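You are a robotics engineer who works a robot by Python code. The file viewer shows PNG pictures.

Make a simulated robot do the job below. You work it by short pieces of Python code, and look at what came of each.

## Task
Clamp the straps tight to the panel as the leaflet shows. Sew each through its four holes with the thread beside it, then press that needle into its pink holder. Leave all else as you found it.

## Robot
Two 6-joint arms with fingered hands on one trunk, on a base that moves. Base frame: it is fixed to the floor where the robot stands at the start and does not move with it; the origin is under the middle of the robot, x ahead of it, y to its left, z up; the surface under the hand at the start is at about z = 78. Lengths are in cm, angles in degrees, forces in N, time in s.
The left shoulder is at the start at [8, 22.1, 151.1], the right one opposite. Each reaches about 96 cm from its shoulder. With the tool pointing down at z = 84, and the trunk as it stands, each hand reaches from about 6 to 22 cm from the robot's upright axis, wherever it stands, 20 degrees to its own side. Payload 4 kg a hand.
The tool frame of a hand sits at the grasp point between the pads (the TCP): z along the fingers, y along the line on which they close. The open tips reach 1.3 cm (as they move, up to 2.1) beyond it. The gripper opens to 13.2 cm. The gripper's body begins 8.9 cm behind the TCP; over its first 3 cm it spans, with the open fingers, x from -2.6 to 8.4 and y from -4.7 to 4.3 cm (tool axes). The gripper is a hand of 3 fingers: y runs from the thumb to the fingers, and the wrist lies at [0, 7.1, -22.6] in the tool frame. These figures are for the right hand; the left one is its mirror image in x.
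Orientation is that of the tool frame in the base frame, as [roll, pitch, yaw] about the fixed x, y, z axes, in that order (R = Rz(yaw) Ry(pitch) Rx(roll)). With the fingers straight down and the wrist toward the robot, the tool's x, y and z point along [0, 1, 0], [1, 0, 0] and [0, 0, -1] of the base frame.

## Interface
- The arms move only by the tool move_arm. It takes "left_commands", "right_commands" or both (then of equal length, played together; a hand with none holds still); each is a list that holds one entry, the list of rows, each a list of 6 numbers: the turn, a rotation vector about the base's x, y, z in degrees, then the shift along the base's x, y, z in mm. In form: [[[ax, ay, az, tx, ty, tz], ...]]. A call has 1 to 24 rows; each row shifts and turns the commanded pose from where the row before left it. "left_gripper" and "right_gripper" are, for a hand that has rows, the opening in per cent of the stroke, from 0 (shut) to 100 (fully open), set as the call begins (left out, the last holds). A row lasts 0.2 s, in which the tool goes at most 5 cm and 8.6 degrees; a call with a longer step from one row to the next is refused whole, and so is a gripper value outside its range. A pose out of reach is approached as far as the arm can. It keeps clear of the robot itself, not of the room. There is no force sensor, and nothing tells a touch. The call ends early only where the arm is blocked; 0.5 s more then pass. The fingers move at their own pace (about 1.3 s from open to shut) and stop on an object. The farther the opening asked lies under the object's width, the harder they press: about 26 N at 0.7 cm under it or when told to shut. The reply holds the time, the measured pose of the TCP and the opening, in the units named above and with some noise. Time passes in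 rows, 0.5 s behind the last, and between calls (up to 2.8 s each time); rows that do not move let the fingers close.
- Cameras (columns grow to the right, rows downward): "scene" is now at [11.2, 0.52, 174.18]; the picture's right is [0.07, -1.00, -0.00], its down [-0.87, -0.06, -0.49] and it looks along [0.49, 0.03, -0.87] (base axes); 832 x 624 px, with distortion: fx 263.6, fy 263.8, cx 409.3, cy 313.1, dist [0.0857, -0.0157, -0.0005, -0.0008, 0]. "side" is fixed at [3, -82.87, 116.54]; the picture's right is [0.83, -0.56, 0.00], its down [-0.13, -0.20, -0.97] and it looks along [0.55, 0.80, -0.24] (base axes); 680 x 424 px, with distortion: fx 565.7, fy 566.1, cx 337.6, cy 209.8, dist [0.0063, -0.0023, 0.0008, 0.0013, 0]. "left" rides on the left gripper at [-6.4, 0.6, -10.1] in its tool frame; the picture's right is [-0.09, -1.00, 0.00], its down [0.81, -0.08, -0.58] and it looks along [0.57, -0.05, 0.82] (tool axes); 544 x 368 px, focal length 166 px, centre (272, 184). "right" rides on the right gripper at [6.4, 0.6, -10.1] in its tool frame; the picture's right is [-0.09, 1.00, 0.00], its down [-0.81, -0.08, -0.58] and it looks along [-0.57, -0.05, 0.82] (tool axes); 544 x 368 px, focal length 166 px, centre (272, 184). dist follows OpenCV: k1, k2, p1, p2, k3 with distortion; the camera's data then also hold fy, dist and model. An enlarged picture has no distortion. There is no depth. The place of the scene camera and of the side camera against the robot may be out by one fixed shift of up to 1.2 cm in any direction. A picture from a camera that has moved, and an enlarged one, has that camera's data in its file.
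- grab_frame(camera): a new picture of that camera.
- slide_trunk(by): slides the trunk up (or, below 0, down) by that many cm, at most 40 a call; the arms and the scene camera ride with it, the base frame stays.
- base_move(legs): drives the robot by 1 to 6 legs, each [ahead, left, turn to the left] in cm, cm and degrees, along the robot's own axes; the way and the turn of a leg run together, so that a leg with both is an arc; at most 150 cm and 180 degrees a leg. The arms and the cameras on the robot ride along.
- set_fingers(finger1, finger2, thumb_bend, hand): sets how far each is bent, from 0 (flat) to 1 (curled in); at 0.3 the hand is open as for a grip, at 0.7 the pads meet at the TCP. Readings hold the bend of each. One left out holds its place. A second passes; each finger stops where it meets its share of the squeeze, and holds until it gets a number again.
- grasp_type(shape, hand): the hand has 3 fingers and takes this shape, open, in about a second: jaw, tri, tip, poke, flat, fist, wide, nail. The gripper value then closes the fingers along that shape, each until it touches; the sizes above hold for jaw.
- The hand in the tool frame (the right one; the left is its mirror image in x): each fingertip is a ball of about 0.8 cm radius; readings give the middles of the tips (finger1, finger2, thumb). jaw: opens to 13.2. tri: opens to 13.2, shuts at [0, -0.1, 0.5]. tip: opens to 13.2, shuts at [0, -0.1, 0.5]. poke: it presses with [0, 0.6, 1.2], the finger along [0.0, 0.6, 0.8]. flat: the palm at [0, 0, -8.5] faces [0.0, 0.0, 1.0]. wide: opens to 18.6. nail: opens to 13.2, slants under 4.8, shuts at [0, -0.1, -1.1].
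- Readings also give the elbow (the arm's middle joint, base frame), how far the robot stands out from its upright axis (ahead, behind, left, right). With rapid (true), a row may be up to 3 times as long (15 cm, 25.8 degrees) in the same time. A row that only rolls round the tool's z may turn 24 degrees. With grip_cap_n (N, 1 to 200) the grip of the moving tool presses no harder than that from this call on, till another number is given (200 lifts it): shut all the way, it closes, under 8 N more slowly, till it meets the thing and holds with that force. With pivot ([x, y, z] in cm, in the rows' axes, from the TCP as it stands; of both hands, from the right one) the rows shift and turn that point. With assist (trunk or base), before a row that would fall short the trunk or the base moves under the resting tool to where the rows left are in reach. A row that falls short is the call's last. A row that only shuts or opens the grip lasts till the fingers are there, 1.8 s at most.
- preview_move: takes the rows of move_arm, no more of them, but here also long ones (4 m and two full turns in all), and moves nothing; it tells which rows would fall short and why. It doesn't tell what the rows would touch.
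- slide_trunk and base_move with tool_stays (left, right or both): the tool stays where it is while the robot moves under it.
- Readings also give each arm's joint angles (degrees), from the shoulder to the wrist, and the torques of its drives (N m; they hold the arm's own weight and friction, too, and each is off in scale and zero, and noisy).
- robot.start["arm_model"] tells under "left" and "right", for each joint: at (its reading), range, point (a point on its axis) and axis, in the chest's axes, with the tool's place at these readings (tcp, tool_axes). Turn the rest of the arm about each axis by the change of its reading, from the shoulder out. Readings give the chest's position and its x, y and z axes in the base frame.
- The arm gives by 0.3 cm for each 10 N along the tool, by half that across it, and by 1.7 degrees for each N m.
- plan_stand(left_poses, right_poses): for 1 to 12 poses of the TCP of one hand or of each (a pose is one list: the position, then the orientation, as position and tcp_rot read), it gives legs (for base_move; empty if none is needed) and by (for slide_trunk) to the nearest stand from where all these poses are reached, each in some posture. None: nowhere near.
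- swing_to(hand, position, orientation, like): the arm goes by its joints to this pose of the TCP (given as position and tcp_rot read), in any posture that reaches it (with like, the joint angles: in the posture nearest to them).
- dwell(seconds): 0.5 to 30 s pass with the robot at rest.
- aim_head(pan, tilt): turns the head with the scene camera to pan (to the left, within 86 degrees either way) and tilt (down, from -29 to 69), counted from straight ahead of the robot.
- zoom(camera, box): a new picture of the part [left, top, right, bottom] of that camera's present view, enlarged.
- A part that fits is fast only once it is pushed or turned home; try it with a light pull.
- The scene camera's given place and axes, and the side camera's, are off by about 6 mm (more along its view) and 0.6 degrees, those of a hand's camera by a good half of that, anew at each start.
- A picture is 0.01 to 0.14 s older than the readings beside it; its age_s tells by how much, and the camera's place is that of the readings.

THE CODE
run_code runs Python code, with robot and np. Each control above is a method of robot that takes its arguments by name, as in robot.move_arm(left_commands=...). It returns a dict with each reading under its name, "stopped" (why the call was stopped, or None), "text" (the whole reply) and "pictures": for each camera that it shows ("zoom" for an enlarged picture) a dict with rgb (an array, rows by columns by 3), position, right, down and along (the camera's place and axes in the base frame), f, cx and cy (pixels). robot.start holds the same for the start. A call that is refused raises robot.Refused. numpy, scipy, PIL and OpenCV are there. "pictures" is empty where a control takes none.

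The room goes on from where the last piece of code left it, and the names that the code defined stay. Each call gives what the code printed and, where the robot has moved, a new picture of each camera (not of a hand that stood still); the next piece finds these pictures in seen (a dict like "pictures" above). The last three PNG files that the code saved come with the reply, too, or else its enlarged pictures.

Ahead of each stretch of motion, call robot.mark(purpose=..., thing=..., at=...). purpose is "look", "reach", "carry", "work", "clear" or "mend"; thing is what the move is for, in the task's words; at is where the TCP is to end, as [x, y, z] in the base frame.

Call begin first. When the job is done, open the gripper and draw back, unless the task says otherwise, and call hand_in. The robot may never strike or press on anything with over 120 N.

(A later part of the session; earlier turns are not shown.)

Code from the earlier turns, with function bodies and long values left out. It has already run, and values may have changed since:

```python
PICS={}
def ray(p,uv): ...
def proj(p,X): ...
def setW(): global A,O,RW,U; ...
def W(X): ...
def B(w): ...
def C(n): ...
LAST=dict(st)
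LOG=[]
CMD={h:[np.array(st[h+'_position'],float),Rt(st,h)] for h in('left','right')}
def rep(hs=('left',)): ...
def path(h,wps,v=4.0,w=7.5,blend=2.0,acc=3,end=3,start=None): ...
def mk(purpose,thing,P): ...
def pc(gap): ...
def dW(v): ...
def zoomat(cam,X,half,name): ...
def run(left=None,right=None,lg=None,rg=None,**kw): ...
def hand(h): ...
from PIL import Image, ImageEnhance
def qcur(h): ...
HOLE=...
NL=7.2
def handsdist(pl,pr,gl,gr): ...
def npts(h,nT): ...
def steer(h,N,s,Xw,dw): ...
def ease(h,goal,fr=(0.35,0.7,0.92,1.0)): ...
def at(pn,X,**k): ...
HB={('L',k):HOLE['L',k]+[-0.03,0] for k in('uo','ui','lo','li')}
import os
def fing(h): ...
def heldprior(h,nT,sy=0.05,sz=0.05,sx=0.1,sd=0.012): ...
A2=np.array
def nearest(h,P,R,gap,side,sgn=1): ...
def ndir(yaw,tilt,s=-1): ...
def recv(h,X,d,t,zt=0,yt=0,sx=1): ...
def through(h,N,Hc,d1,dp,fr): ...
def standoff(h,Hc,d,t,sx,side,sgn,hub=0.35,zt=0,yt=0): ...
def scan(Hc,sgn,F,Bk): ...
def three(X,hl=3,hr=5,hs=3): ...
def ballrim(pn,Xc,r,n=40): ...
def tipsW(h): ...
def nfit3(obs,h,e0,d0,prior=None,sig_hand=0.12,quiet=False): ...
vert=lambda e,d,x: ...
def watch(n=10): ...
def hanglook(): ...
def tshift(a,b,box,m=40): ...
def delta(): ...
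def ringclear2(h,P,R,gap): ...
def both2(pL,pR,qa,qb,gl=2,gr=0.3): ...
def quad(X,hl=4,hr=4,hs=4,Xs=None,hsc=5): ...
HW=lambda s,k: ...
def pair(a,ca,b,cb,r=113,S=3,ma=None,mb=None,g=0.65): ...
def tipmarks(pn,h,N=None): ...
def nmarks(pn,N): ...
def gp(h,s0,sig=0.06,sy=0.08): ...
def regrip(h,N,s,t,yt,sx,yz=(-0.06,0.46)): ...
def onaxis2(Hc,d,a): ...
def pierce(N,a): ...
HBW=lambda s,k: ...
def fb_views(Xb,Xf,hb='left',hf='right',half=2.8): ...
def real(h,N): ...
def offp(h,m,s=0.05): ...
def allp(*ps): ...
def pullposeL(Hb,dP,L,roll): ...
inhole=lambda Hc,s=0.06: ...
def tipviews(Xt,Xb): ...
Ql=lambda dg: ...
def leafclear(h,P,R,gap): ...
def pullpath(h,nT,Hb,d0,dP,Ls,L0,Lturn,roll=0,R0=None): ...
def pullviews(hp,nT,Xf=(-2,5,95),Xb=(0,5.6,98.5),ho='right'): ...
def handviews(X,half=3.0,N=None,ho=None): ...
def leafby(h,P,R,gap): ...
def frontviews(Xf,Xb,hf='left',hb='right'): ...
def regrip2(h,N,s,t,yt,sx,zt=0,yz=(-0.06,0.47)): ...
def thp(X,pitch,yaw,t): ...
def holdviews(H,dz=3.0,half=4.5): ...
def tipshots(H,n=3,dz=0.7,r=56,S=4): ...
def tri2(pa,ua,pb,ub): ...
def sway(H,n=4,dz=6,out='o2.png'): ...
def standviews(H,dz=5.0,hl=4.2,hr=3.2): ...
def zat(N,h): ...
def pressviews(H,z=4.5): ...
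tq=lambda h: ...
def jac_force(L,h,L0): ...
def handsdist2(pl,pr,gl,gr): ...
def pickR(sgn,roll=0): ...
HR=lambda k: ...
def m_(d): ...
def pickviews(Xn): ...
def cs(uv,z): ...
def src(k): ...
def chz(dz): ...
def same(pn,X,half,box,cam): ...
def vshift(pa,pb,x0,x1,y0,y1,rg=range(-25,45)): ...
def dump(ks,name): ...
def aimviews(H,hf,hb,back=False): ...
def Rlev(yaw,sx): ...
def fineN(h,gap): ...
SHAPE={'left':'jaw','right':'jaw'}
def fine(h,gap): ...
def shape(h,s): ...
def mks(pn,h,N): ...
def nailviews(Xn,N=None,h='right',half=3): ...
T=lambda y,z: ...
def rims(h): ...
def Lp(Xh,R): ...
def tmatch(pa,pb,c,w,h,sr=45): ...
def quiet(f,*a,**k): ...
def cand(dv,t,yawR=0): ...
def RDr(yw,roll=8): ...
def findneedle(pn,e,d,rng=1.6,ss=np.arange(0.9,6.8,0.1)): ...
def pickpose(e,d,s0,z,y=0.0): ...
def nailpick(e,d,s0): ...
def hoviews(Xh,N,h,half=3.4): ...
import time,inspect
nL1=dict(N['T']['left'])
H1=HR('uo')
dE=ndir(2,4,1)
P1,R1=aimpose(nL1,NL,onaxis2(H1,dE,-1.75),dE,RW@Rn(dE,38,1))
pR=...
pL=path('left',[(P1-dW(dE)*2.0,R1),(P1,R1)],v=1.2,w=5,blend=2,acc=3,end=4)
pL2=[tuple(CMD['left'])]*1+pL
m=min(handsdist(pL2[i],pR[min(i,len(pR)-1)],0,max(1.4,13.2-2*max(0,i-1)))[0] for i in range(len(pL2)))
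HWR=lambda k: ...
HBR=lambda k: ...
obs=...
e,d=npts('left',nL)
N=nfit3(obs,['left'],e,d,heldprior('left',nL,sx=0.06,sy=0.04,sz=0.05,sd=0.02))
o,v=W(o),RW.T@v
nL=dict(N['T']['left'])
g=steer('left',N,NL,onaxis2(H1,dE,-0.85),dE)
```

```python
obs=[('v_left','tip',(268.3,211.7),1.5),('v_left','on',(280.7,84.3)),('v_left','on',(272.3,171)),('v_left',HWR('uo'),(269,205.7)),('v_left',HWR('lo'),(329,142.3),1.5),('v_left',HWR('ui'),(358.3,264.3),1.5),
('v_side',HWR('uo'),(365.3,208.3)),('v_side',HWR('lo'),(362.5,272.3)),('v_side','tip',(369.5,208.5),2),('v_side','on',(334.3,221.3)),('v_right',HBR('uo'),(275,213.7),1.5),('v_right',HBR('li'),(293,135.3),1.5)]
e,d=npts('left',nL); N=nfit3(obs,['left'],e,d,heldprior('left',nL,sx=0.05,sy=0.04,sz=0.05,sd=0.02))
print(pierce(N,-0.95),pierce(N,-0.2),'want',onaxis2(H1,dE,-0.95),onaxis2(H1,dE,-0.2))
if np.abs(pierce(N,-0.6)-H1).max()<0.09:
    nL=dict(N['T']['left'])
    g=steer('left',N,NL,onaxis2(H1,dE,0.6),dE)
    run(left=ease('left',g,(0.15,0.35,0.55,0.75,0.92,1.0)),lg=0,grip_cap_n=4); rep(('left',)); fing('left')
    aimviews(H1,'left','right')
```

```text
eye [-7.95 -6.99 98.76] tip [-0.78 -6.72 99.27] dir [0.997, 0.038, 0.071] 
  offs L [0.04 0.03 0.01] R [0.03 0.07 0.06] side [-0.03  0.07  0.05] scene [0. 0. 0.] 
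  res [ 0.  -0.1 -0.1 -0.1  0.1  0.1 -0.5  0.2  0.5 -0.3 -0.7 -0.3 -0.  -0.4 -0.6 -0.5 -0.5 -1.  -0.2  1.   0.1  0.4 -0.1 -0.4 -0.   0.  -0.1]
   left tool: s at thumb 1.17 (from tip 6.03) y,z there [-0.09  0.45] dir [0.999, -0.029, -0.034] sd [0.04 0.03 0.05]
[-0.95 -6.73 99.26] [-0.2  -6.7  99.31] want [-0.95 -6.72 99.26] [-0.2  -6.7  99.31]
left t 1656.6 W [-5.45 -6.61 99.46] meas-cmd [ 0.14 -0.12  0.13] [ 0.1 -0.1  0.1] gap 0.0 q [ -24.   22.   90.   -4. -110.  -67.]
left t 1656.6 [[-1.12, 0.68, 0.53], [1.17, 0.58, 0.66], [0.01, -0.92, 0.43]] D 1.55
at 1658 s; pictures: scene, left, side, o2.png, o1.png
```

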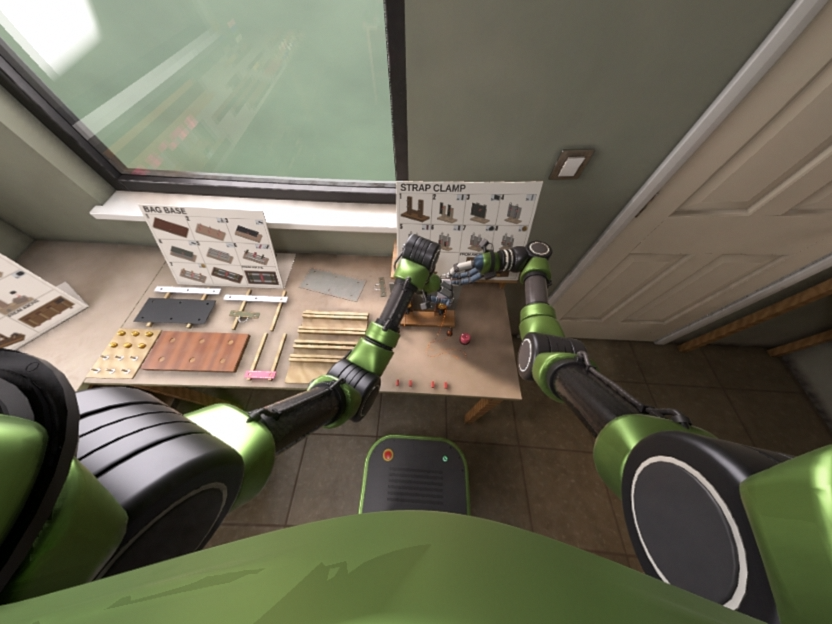

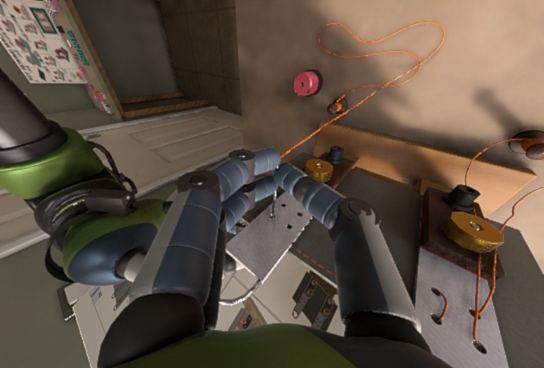

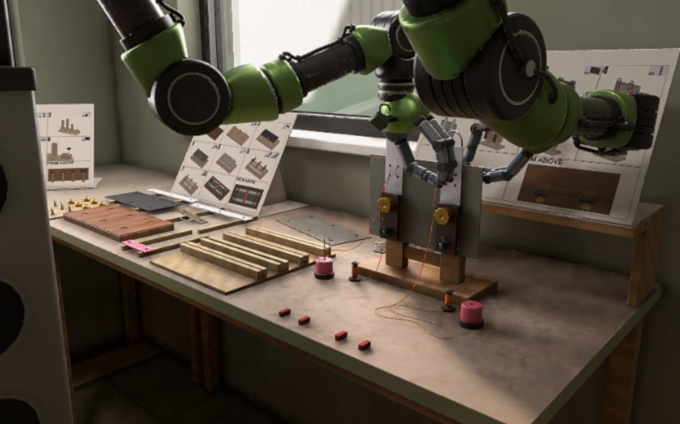

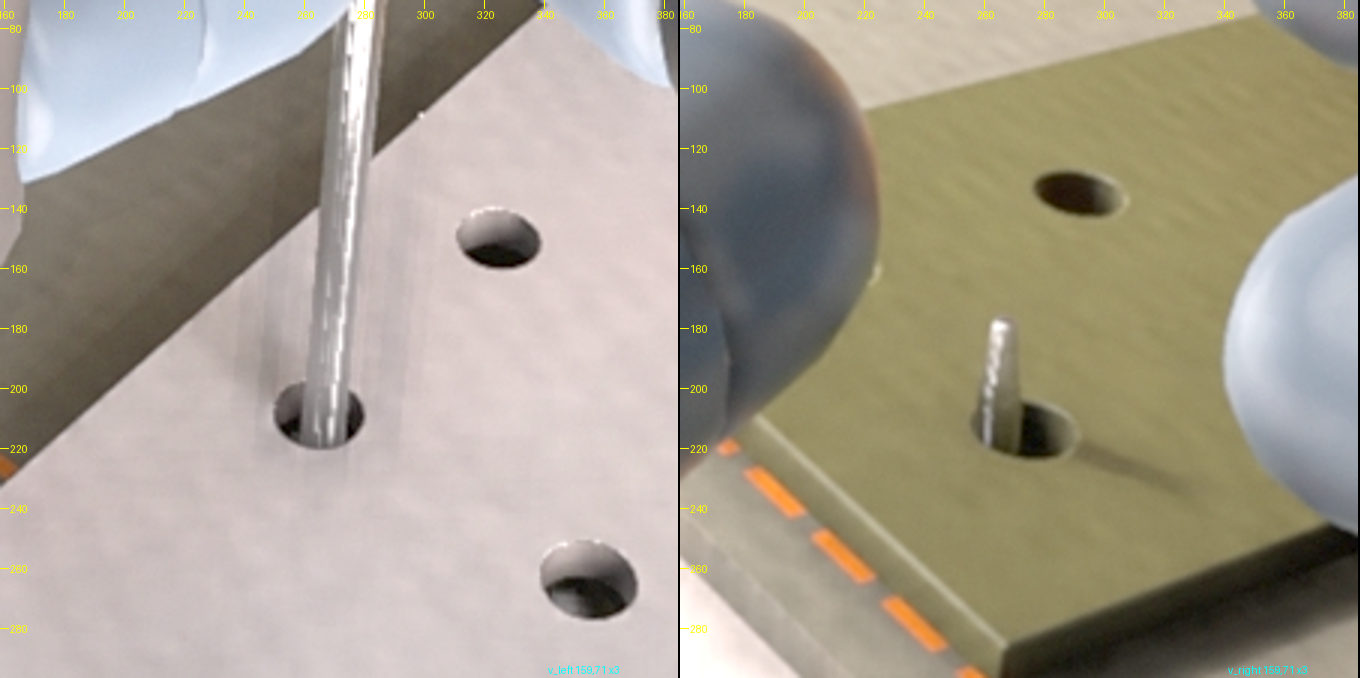

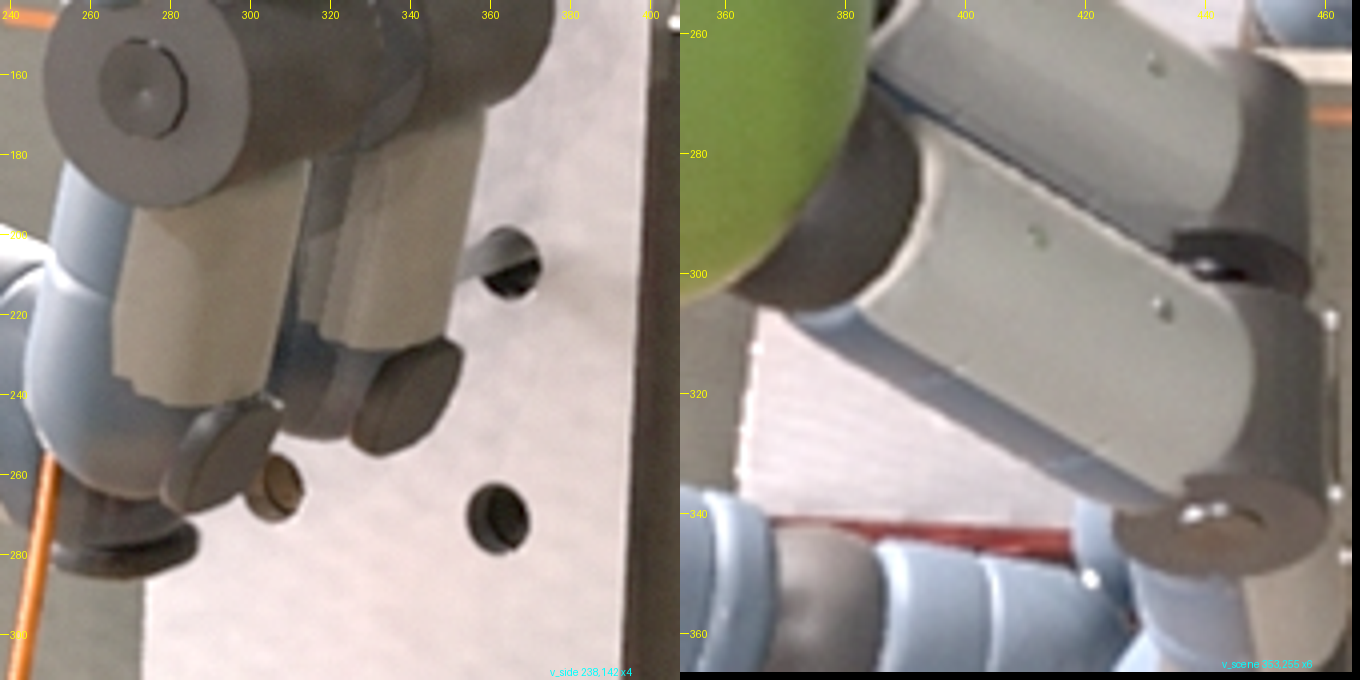

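```python
obs=[('v_left','on',(278.3,91)),('v_left','on',(267.7,211)),('v_left',HWR('uo'),(265.3,209.3)),('v_left',HWR('lo'),(325,150.3),1.5),('v_left',HWR('ui'),(355,264),1.5),
('v_side',HWR('uo'),(365.5,207.5)),('v_side',HWR('lo'),(362.5,271.5)),('v_side','on',(355.5,207.5),1.5),('v_right',HBR('uo'),(274.3,214),1.5),('v_right',HBR('li'),(292.7,135.3),1.5),('v_right','tip',(266.7,176.7),1.5),('v_right','on',(266,214.3))]
e,d=npts('left',nL); N=nfit3(obs,['left'],e,d,heldprior('left',nL,sx=0.08,sy=0.04,sz=0.05,sd=0.02))
print(pierce(N,-0.95),pierce(N,-0.2),'want',onaxis2(H1,dE,-0.95),onaxis2(H1,dE,-0.2))
nLt=N['T']['left']; ytL=np.degrees(np.arctan2(nLt['dT'][1],nLt['dT'][0])); print('ytL',ytL, 'z axis',(RW.T@CMD['left'][1])[:,2])
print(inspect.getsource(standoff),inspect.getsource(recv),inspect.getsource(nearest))
s0=(H1[0]-W(N['e'])[0])/(N['d']@A); sL=-nLt['eT'][0]
for yaw,tilt in((2,5),(3.5,6),(4.5,7.5),(5.5,8)):
    dd=ndir(yaw,tilt,1); out=[]
    for so in(2.6,2.45,2.3):
        p=through('left',N,H1,dd,s0-sL-so,[1.0])[0]; dc=CMD['left'][0]-real('left',N)[0]; out.append((so,nearest('left',p[0]-dc,p[1],-0.2,-1),ringclear2('left',p[0]-dc,p[1],0)[1][0]))
    print(yaw,tilt,out,[(yt,standoff('right',H1,dd,-52,1,1,1,yt=yt)[0]) for yt in(-3,-5)])
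```

```text
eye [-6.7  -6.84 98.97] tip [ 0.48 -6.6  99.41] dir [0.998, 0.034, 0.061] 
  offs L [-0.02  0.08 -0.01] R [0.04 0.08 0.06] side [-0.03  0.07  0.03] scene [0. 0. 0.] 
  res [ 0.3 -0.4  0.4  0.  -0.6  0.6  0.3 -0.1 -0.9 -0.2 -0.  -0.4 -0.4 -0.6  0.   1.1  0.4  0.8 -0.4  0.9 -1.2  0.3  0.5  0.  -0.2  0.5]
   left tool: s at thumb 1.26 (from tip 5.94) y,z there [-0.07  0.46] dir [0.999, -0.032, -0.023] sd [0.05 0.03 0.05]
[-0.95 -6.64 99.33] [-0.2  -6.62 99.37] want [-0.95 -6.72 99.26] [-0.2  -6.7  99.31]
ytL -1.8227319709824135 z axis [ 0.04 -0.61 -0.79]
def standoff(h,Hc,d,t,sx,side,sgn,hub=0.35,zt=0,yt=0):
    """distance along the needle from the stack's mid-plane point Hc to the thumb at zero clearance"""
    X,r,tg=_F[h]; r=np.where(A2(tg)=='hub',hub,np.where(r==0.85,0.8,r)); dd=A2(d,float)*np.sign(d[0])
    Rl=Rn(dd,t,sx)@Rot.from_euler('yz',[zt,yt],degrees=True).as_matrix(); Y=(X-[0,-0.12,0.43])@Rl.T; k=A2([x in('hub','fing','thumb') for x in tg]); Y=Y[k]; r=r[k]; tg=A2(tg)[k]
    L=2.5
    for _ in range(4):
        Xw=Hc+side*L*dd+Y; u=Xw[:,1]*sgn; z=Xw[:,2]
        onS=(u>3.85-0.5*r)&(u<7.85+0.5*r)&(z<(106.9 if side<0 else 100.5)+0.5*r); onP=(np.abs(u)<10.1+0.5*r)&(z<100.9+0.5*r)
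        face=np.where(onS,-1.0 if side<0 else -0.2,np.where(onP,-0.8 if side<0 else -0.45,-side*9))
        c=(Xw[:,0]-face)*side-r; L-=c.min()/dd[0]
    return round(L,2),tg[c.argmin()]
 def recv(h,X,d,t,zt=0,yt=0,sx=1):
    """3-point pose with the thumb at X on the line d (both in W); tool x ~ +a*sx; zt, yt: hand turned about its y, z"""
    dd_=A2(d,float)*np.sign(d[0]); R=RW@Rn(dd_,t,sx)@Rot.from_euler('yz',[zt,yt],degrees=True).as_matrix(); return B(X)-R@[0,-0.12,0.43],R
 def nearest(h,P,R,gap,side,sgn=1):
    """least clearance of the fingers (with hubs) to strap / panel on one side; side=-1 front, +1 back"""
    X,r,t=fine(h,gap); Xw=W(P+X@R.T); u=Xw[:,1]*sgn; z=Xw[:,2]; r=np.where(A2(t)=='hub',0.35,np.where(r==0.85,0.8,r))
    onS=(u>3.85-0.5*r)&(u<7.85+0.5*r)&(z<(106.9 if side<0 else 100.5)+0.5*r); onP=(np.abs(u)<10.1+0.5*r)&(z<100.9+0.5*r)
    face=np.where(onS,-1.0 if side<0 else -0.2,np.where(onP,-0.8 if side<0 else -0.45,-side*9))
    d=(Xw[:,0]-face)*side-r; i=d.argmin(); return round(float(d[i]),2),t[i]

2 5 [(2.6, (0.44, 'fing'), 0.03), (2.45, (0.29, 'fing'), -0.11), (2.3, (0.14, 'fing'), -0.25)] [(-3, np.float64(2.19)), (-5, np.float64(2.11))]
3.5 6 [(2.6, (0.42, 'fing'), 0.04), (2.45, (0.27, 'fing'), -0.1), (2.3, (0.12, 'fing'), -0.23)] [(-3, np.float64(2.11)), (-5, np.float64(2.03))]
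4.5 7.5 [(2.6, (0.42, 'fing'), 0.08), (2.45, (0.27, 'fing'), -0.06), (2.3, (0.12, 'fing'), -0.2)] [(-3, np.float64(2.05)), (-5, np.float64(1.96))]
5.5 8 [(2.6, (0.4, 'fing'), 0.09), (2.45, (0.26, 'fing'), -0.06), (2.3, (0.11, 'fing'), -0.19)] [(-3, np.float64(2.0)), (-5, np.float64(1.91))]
at 1658 s; pictures: none, as the robot has not moved
```

```python
nL=dict(N['T']['left']); d1=ndir(3.5,6.5,1); so=2.45; dp=s0-sL-so; print(dp)
pL=through('left',N,H1,d1,dp,[0.05,0.15,0.28,0.42,0.56,0.7,0.83,0.94,1.0])
def Nafter(H,d,s_at,N): return {'e':B(H-s_at*d),'d':dW(d),'off':N['off']}
Nn=Nafter(H1,d1,sL+so,N)
Pg,Rg=regrip2('right',Nn,NL-1.15,-52,-4,1,yz=(-0.07,0.48)); dcR=CMD['right'][0]-real('right',N)[0]
pR=[tuple(CMD['right'])]*2+path('right',[(Pg,Rg)],v=0.5,acc=2,end=3); print(len(pR),nearest('right',Pg-dcR,Rg,1.4,1,-1),ringclear2('right',Pg-dcR,Rg,1.4),W(Pg))
assert nearest('right',Pg-dcR,Rg,1.4,1,-1)[0]>0.15
mk('work','right needle',pL[-1][0]); run(left=pL,right=pR); rep(('left','right')); fing('left')
def rv(N,h,hp,Xb,Xf,half=2.8):
    """h: receiver, hp: pusher"""
    zoomat(h,B(Xb),half,'v_'+h); zoomat(hp,B(Xf),half,'v_'+hp); zoomat('side',B(Xb),2,'v_side'); zoomat('scene',B(Xb),2,'v_scene'); [os.remove(n+'.png') for n in('v_left','v_right','v_scene','v_side')]
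    pair('v_left',(272,184),'v_right',(272,184),ma=mks('v_left',h,N),mb=mks('v_right',h,N))
    im=Image.new('RGB',(1360,680)); im.paste(at('v_side',B(Xb),r=113,S=3,marks=mks('v_side',h,N)),(0,0)); im.paste(at('v_scene',B(Xb),r=68,S=5,marks=mks('v_scene',h,N)),(680,0)); im.save('o1.png')
rv(Nn,'right','left',H1+1.9*d1,H1-1.6*d1)
```

```text
2.4035446024277682
needle in tool [1.   0.07 0.  ]
8 (0.25, 'fing') [(8.91, 'thumb'), (0.27, 'thumb')] [  1.45  -7.12 100.01]
left t 1660.0 W [-3.05 -6.63 99.29] meas-cmd [ 0.16 -0.08  0.01] [0.3 0.1 0.1] gap 0.0 q [ -24.   23.   88.   -5. -106.  -66.]
right t 1660.0 W [ 1.75 -6.96 99.74] meas-cmd [ 0.3   0.15 -0.27] [-0.1  0.2  0.4] gap 1.35 q [   8.   30.   54.   90. -104.   75.]
left t 1660.0 [[-1.19, 0.47, 0.52], [1.21, 0.4, 0.58], [0.06, -0.52, 0.3]] D 0.96
at 1660 s; pictures: scene, right, left, side, o2.png, o1.png
```

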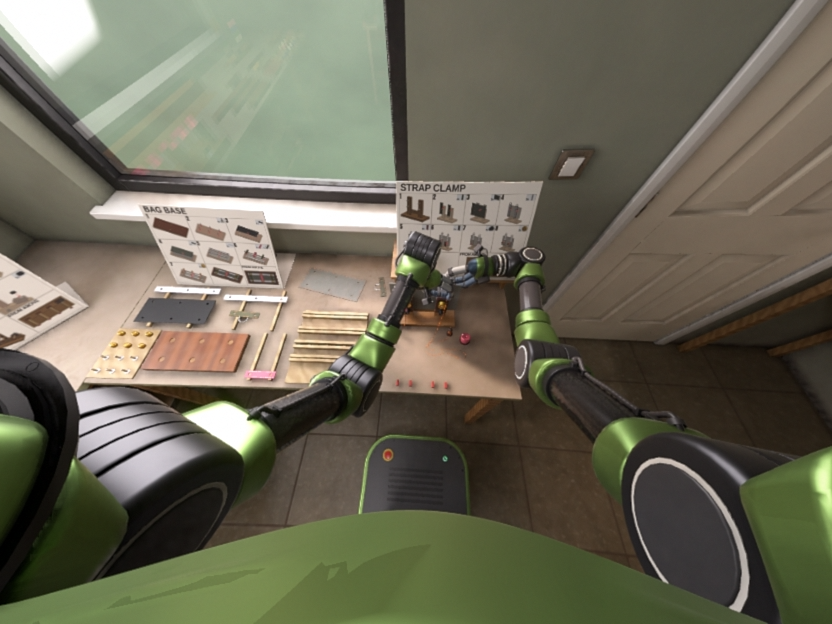

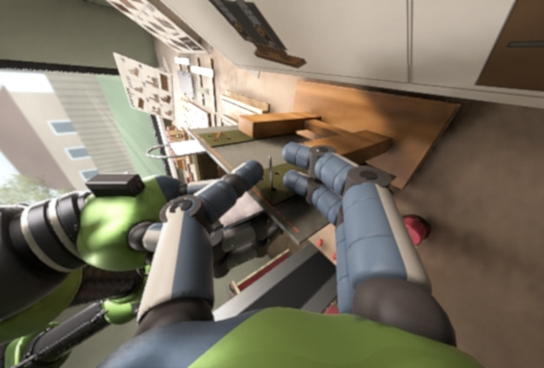

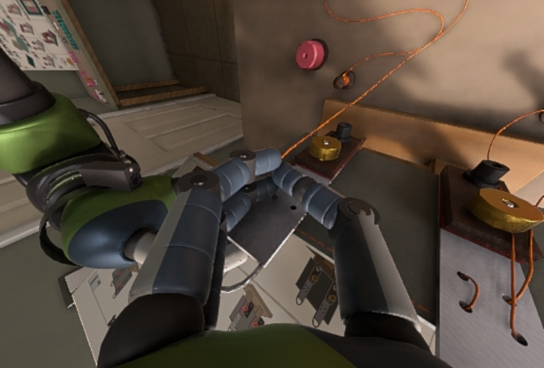

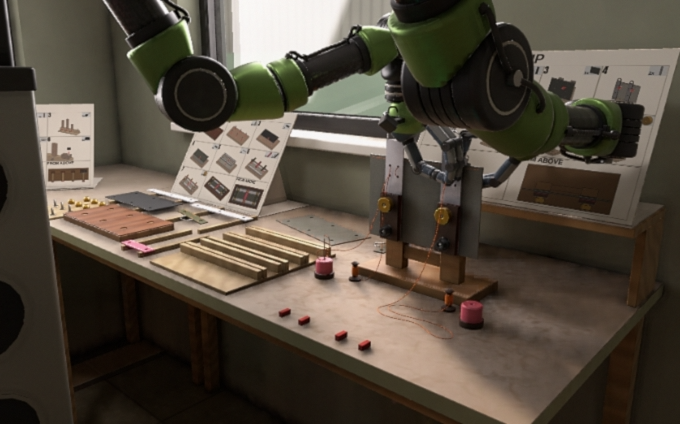

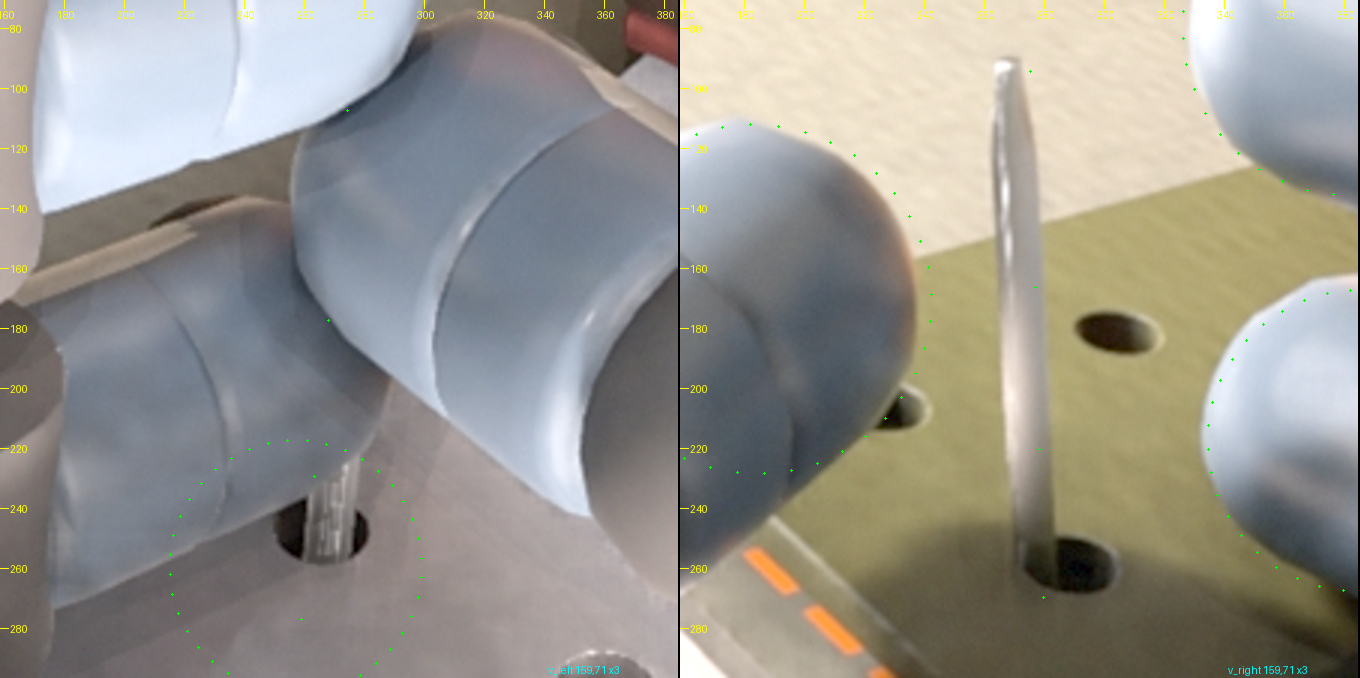

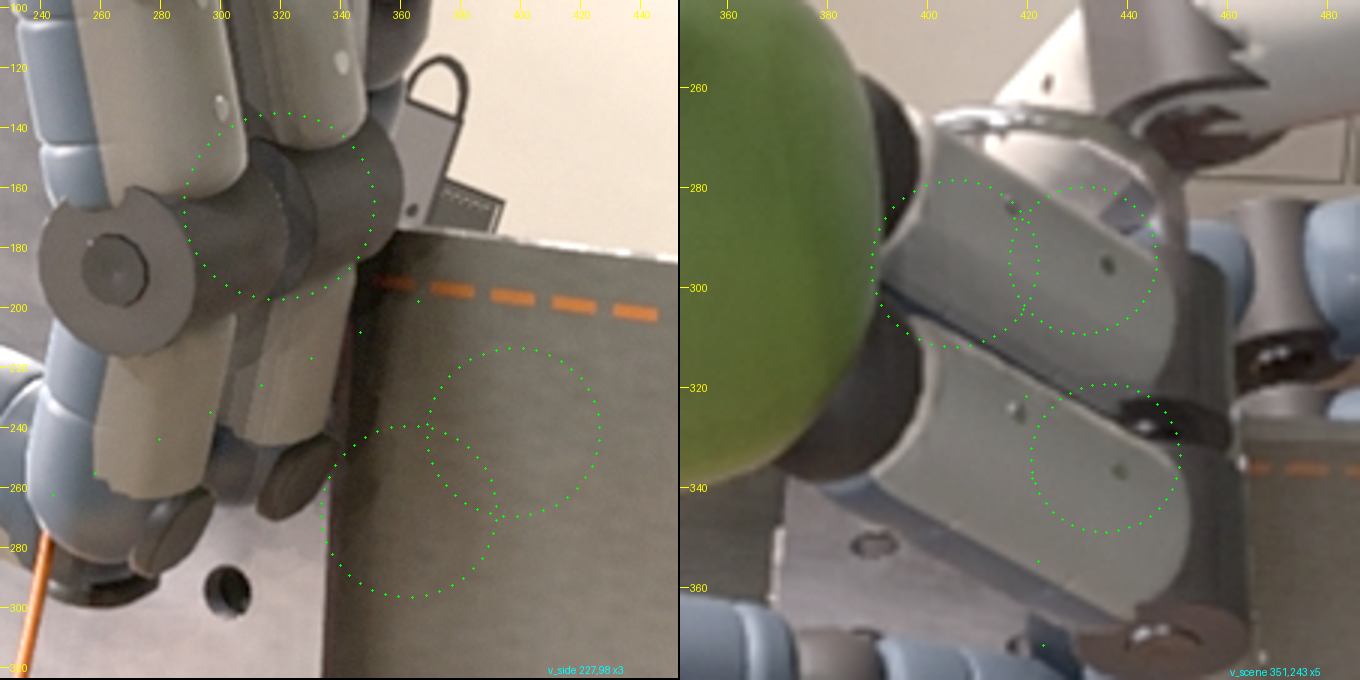

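```python
for n in('v_left','v_right','v_side','v_scene'): PICS['k'+n[1:]]=PICS[n]
Xe=Nn['e']+0.3*Nn['d']
zoomat('left',Xe,2.4,'e_left'); zoomat('side',Xe,2,'e_side'); zoomat('scene',Xe,2,'e_scene'); zoomat('right',Xe,2.6,'e_right'); [os.remove(n+'.png') for n in('e_left','e_right','e_scene','e_side')]
pair('e_left',(272,184),'e_right',(272,184),ma=mks('e_left','left',Nn),mb=mks('e_right','left',Nn))
im=Image.new('RGB',(1360,680)); im.paste(at('e_side',Xe,r=85,S=4,g=0.7,marks=mks('e_side','left',Nn)),(0,0)); im.paste(at('e_scene',Xe,r=56,S=6,g=0.7,marks=mks('e_scene','left',Nn)),(680,0)); im.save('o1.png')
print(LAST['left_bend'],LOG[-2]['left_bend'],LAST['left_joint torques'],LOG[-2]['left_joint torques'])
```

```text
[0.71, 0.71, 0.71] [0.7, 0.7, 0.7] [4.71, 15.52, 0.65, 8.24, -0.22, 0.07, -0.13] [4.75, 14.7, 0.81, 7.82, -0.13, 0.23, -0.13]
at 1660 s; pictures: o2.png, o1.png
```

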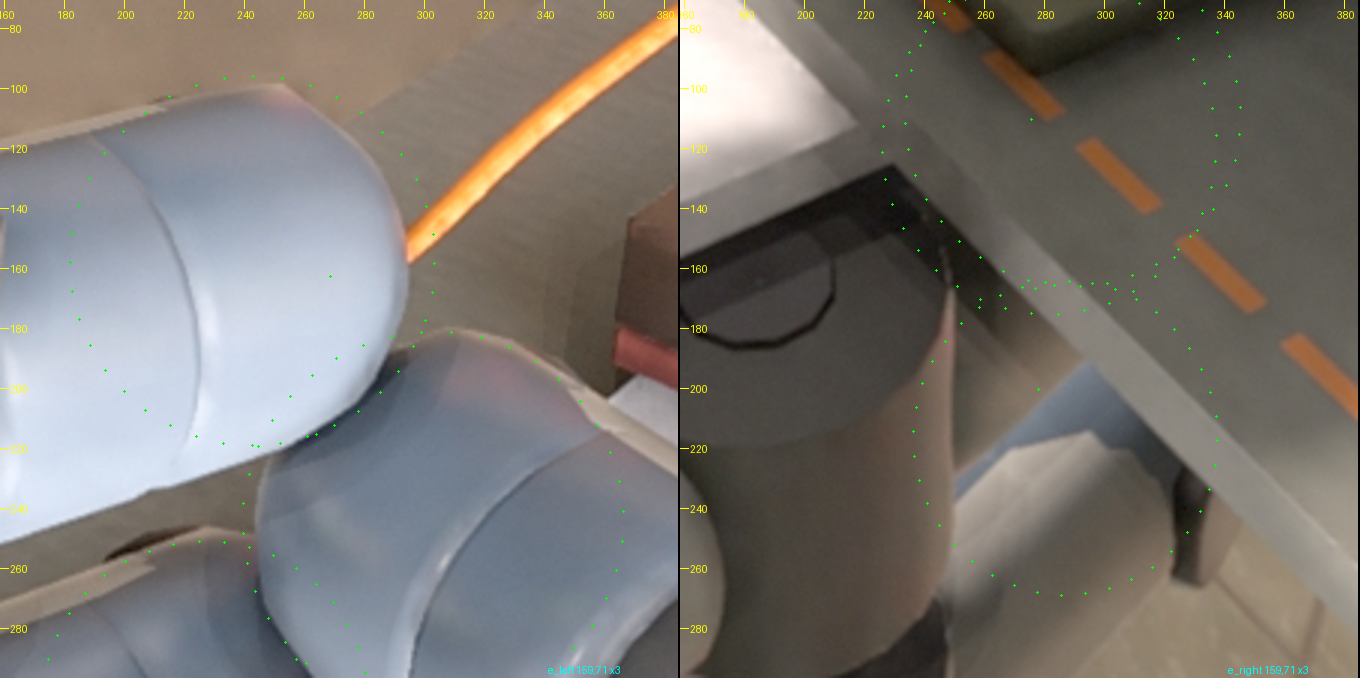

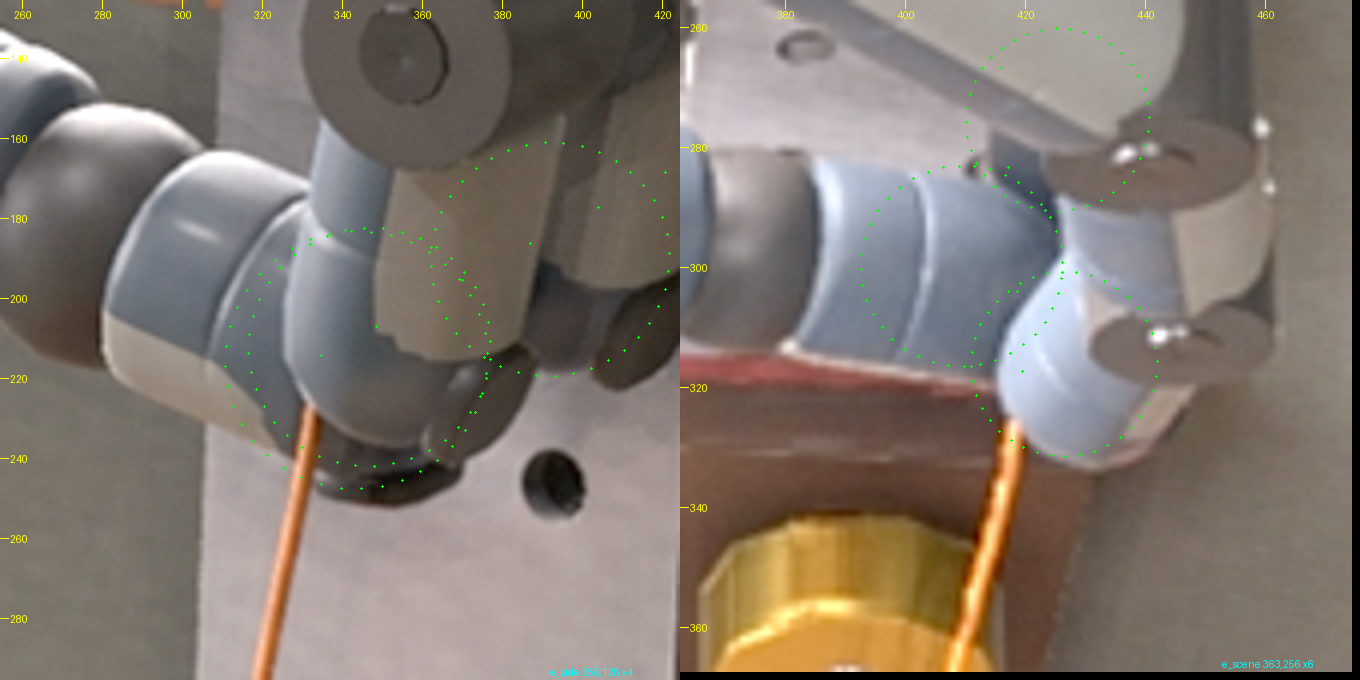

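```python
fc,fb,th=rims('right')
obs=[('k_right','tip',(268,90.3)),('k_right','on',(273,171)),('k_right','on',(277.7,252.7)),('k_right',HBR('uo'),(289.7,259),1.5),('k_right',HBR('li'),(305.3,181.7),1.5),
('k_left','on',(269.3,237.7)),('k_left','on',(268.3,253)),('k_left',HWR('uo'),(266,248.7),1.5),('e_side','eye',(335.3,214.7),3),('e_scene','eye',(420.5,318),3),('e_left','eye',(277,171),7),('e_side',HWR('lo'),(393.5,247),1)]
e,d=npts('left',nL); N=nfit3(obs,['left','right'],e,d,allp(heldprior('left',nL,sx=0.15,sy=0.12,sz=0.15,sd=0.06),inhole(H1,0.1)))
print(pierce(N,-0.95),pierce(N,-0.2),nearest('right',*real('right',N),1.4,1,-1),nearest('right',*real('right',N),0,1,-1),nearest('left',*real('left',N),0,-1,-1))
for k,uv in (('th',(237.3,171)),('fb',(333,214.3)),('fc',(328.3,87.7))):
    what={'th':th,'fb':fb,'fc':fc}[k]; P,R=hand('right'); o,v=ray(C('k_right'),uv); w=P+R@A2(what[2])-o; print(k,np.linalg.norm(w-(w@v)*v)-what[3])
print(LAST['right_fingertips'])
```

```text
eye [-4.3  -6.9  98.84] tip [ 2.81 -6.39 99.83] dir [0.988, 0.071, 0.138] 
  offs L [-0.06  0.03  0.07] R [-0.04  0.08  0.16] side [-0.03  0.06  0.02] scene [ 0.    0.06 -0.01] 
  res [ 0.2 -0.2  0.1  0.  -1.1 -0.1  0.7  0.5  0.2 -0.4  0.2  0.2  0.1  0.5 -0.2 -0.   0.2 -1.1 -0.7 -0.5  0.3  0.  -1.  -0.   0.1 -0.5  0.8  0.7]
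   left tool: s at thumb 1.22 (from tip 5.98) y,z there [-0.08  0.35] dir [0.998, -0.024, -0.051] sd [0.07 0.04 0.08]
   right tool: s at thumb 6.02 (from tip 1.18) y,z there [-0.23  0.52] dir [0.999, 0.044, -0.01] sd [0.06 0.01 0.11]
[-0.95 -6.66 99.3 ] [-0.2  -6.6  99.41] (0.21, 'fing') (0.08, 'fing') (0.01, 'hub')
th -0.07594046727391979
fb 0.025306700657817816
fc -0.02350616182171028
[[1.23, 1.58, 0.55], [-1.22, 1.48, 0.66], [0.01, -1.5, 0.37]]
at 1660 s; pictures: none, as the robot has not moved
```

```python
dcR=CMD['right'][0]-real('right',N)[0]
for yt in(-4,-5,-6):
    Pg,Rg=regrip2('right',N,NL-1.36,-52,yt,1,yz=(-0.08,0.48)); print(yt,nearest('right',Pg-dcR,Rg,1.4,1,-1),nearest('right',Pg-dcR,Rg,0,1,-1),ringclear2('right',Pg-dcR,Rg,1.4)[1],W(Pg)-W(CMD['right'][0]))
Pg,Rg=regrip2('right',N,NL-1.36,-52,-5,1,yz=(-0.08,0.48))
mk('reach','right needle',Pg); run(right=ease('right',(Pg,Rg),(0.6,1.0))); rep(('left','right')); fing('left')
rv(N,'right','left',H1+1.7*d1,H1-1.6*d1)
```

```text
needle in tool [ 1.    0.07 -0.  ]
-4 (0.05, 'fing') (-0.1, 'fing') (-0.14, 'thumb') [-0.21  0.11  0.07]
needle in tool [1.   0.09 0.  ]
-5 (0.08, 'fing') (-0.08, 'fing') (-0.22, 'thumb') [-0.21  0.11  0.07]
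needle in tool [0.99 0.1  0.  ]
-6 (0.11, 'fing') (-0.06, 'fing') (-0.3, 'thumb') [-0.21  0.11  0.07]
needle in tool [1.   0.09 0.  ]
left t 1661.0 W [-3.02 -6.67 99.28] meas-cmd [ 0.2  -0.12 -0.  ] [0.4 0.1 0.1] gap 0.0 q [ -24.   23.   88.   -5. -106.  -66.]
right t 1661.0 W [ 1.46 -7.07 99.85] meas-cmd [ 0.22 -0.07 -0.23] [0.2 0.2 0.2] gap 1.35 q [   8.   30.   55.   90. -105.   73.]
left t 1661.0 [[-1.22, 0.64, 0.52], [1.19, 0.33, 0.46], [0.01, -0.48, 0.31]] D 0.96
at 1662 s; pictures: scene, right, side, o2.png, o1.png
```

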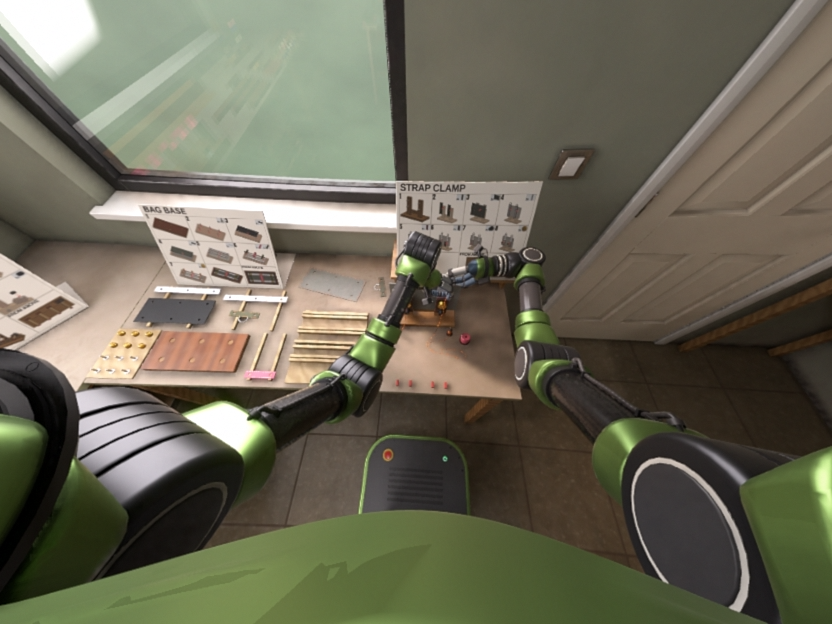

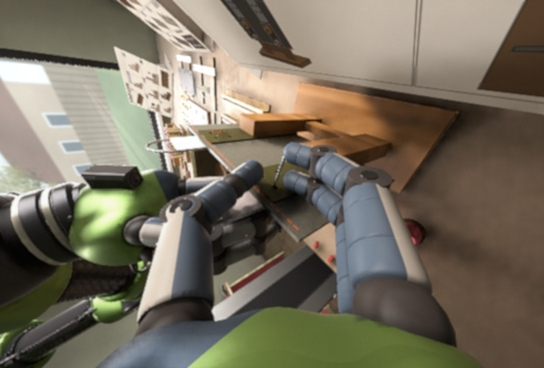

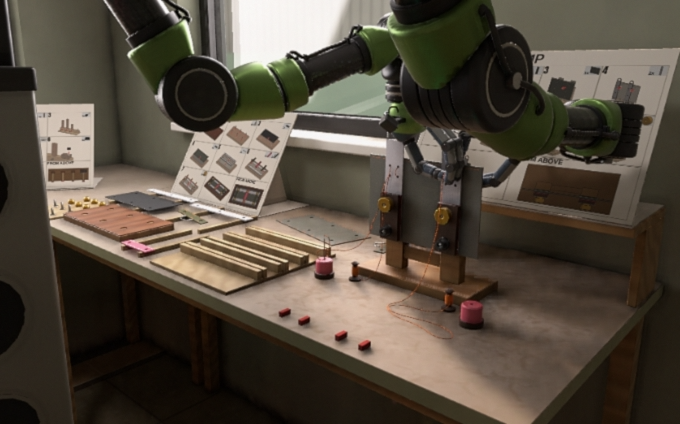

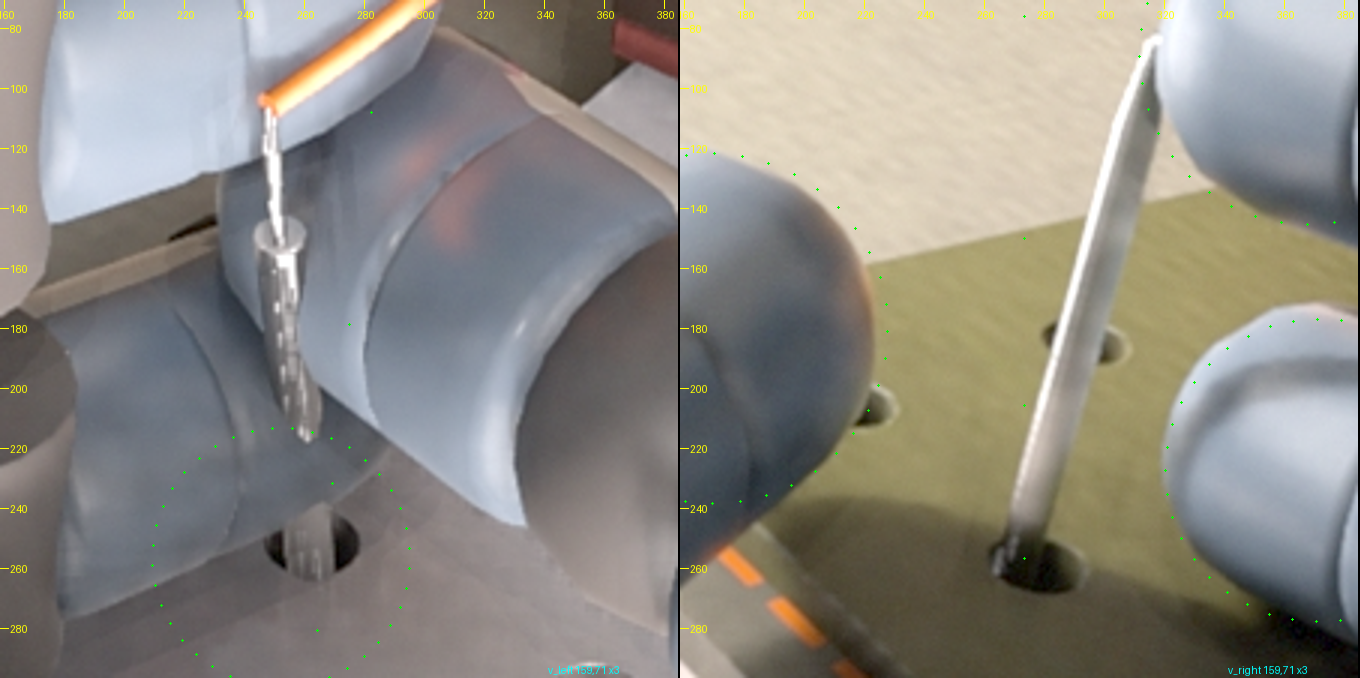

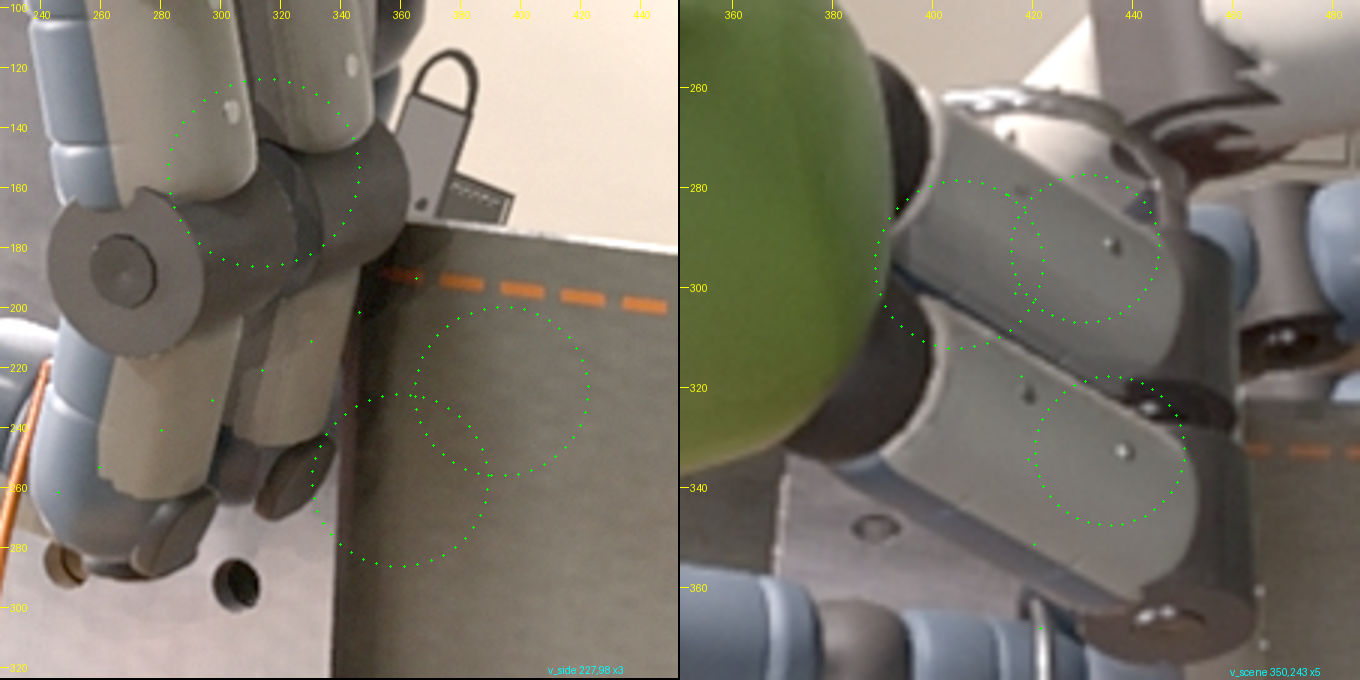

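```python
obs=[('v_right','tip',(317.3,83.7),1.5),('v_right','on',(295.7,167.7)),('v_right','on',(275.7,244.3)),('v_right',HBR('uo'),(278.3,259.7),1.5),('v_right',HBR('li'),(294.7,185.7),1.5),
('v_left','eye',(248.3,105.3),1.5),('v_left','sh',(252.3,149.3),1.5),('v_left','on',(255.7,181)),('v_left','on',(262.7,257.7)),('v_left',HWR('uo'),(263,252.7),1.5),('v_side','eye',(243,218.7),1.5),('v_scene','eye',(419,362.4),1.5),('v_side',HWR('lo'),(306,293),1),('v_scene',HWR('ui'),(389.2,348.6),1)]
Nk=N; N=nfit3(obs,['left','right'],Nk['e'],Nk['d'])
print(pierce(N,-0.95),pierce(N,-0.2),'R',nearest('right',*real('right',N),1.4,1,-1),nearest('right',*real('right',N),0,1,-1),'L',nearest('left',*real('left',N),-0.6,-1,-1))
P,R=real('right',N); print('tip in R',R.T@(N['e']+NL*N['d']-P),LAST['right_fingertips'])
print(LAST['left_joint torques'],LAST['right_joint torques'],LOG[-2]['right_joint torques'])
zoomat('left',B(H1+[-0.5,1.5,3]),6,'w_left'); zoomat('scene',B(H1),6,'w_scene'); zoomat('right',B(H1+[0.5,1,2.5]),6,'w_right')
```

```text
eye [ -4.22  -6.65 100.03] tip [ 2.89 -6.52 98.91] dir [0.988, 0.019, -0.156] 
  offs L [ 0.06 -0.06 -0.07] R [ 0.25 -0.01  0.19] side [-0.02  0.05  0.03] scene [-0.34  0.04  0.03] 
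  res [ 3.1 -1.4 -0.   3.2 -0.   1.   1.2  1.8  0.2  0.8  0.1  0.  -0.5 -0.7  1.5 -1.2  0.5 -0.7  2.4 14.1 -0.9  0.1 -1.7 -9.3]
   left tool: s at thumb 1.19 (from tip 6.01) y,z there [ 0.21 -0.61] dir [0.964, -0.16, 0.211] sd [0.06 0.01 0.09]
   right tool: s at thumb 6.07 (from tip 1.13) y,z there [0.44 1.04] dir [0.93, 0.342, 0.138] sd [0.05 0.02 0.1 ]
[-0.95 -6.59 99.51] [-0.2  -6.58 99.4 ] R (0.25, 'fing') (0.08, 'fing') L (-0.17, 'hub')
tip in R [1.05 0.83 1.2 ] [[1.23, 1.58, 0.55], [-1.22, 1.48, 0.66], [0.01, -1.5, 0.37]]
[4.57, 14.7, 0.82, 8.61, -0.18, 0.11, -0.04] [-0.63, 18.09, 0.43, 6.1, 0.72, -0.71, -0.03] [0.54, 19.2, 0.53, 7.33, 0.98, -0.27, -0.1]
at 1666 s; pictures: w_left.png, w_scene.png, w_right.png
```

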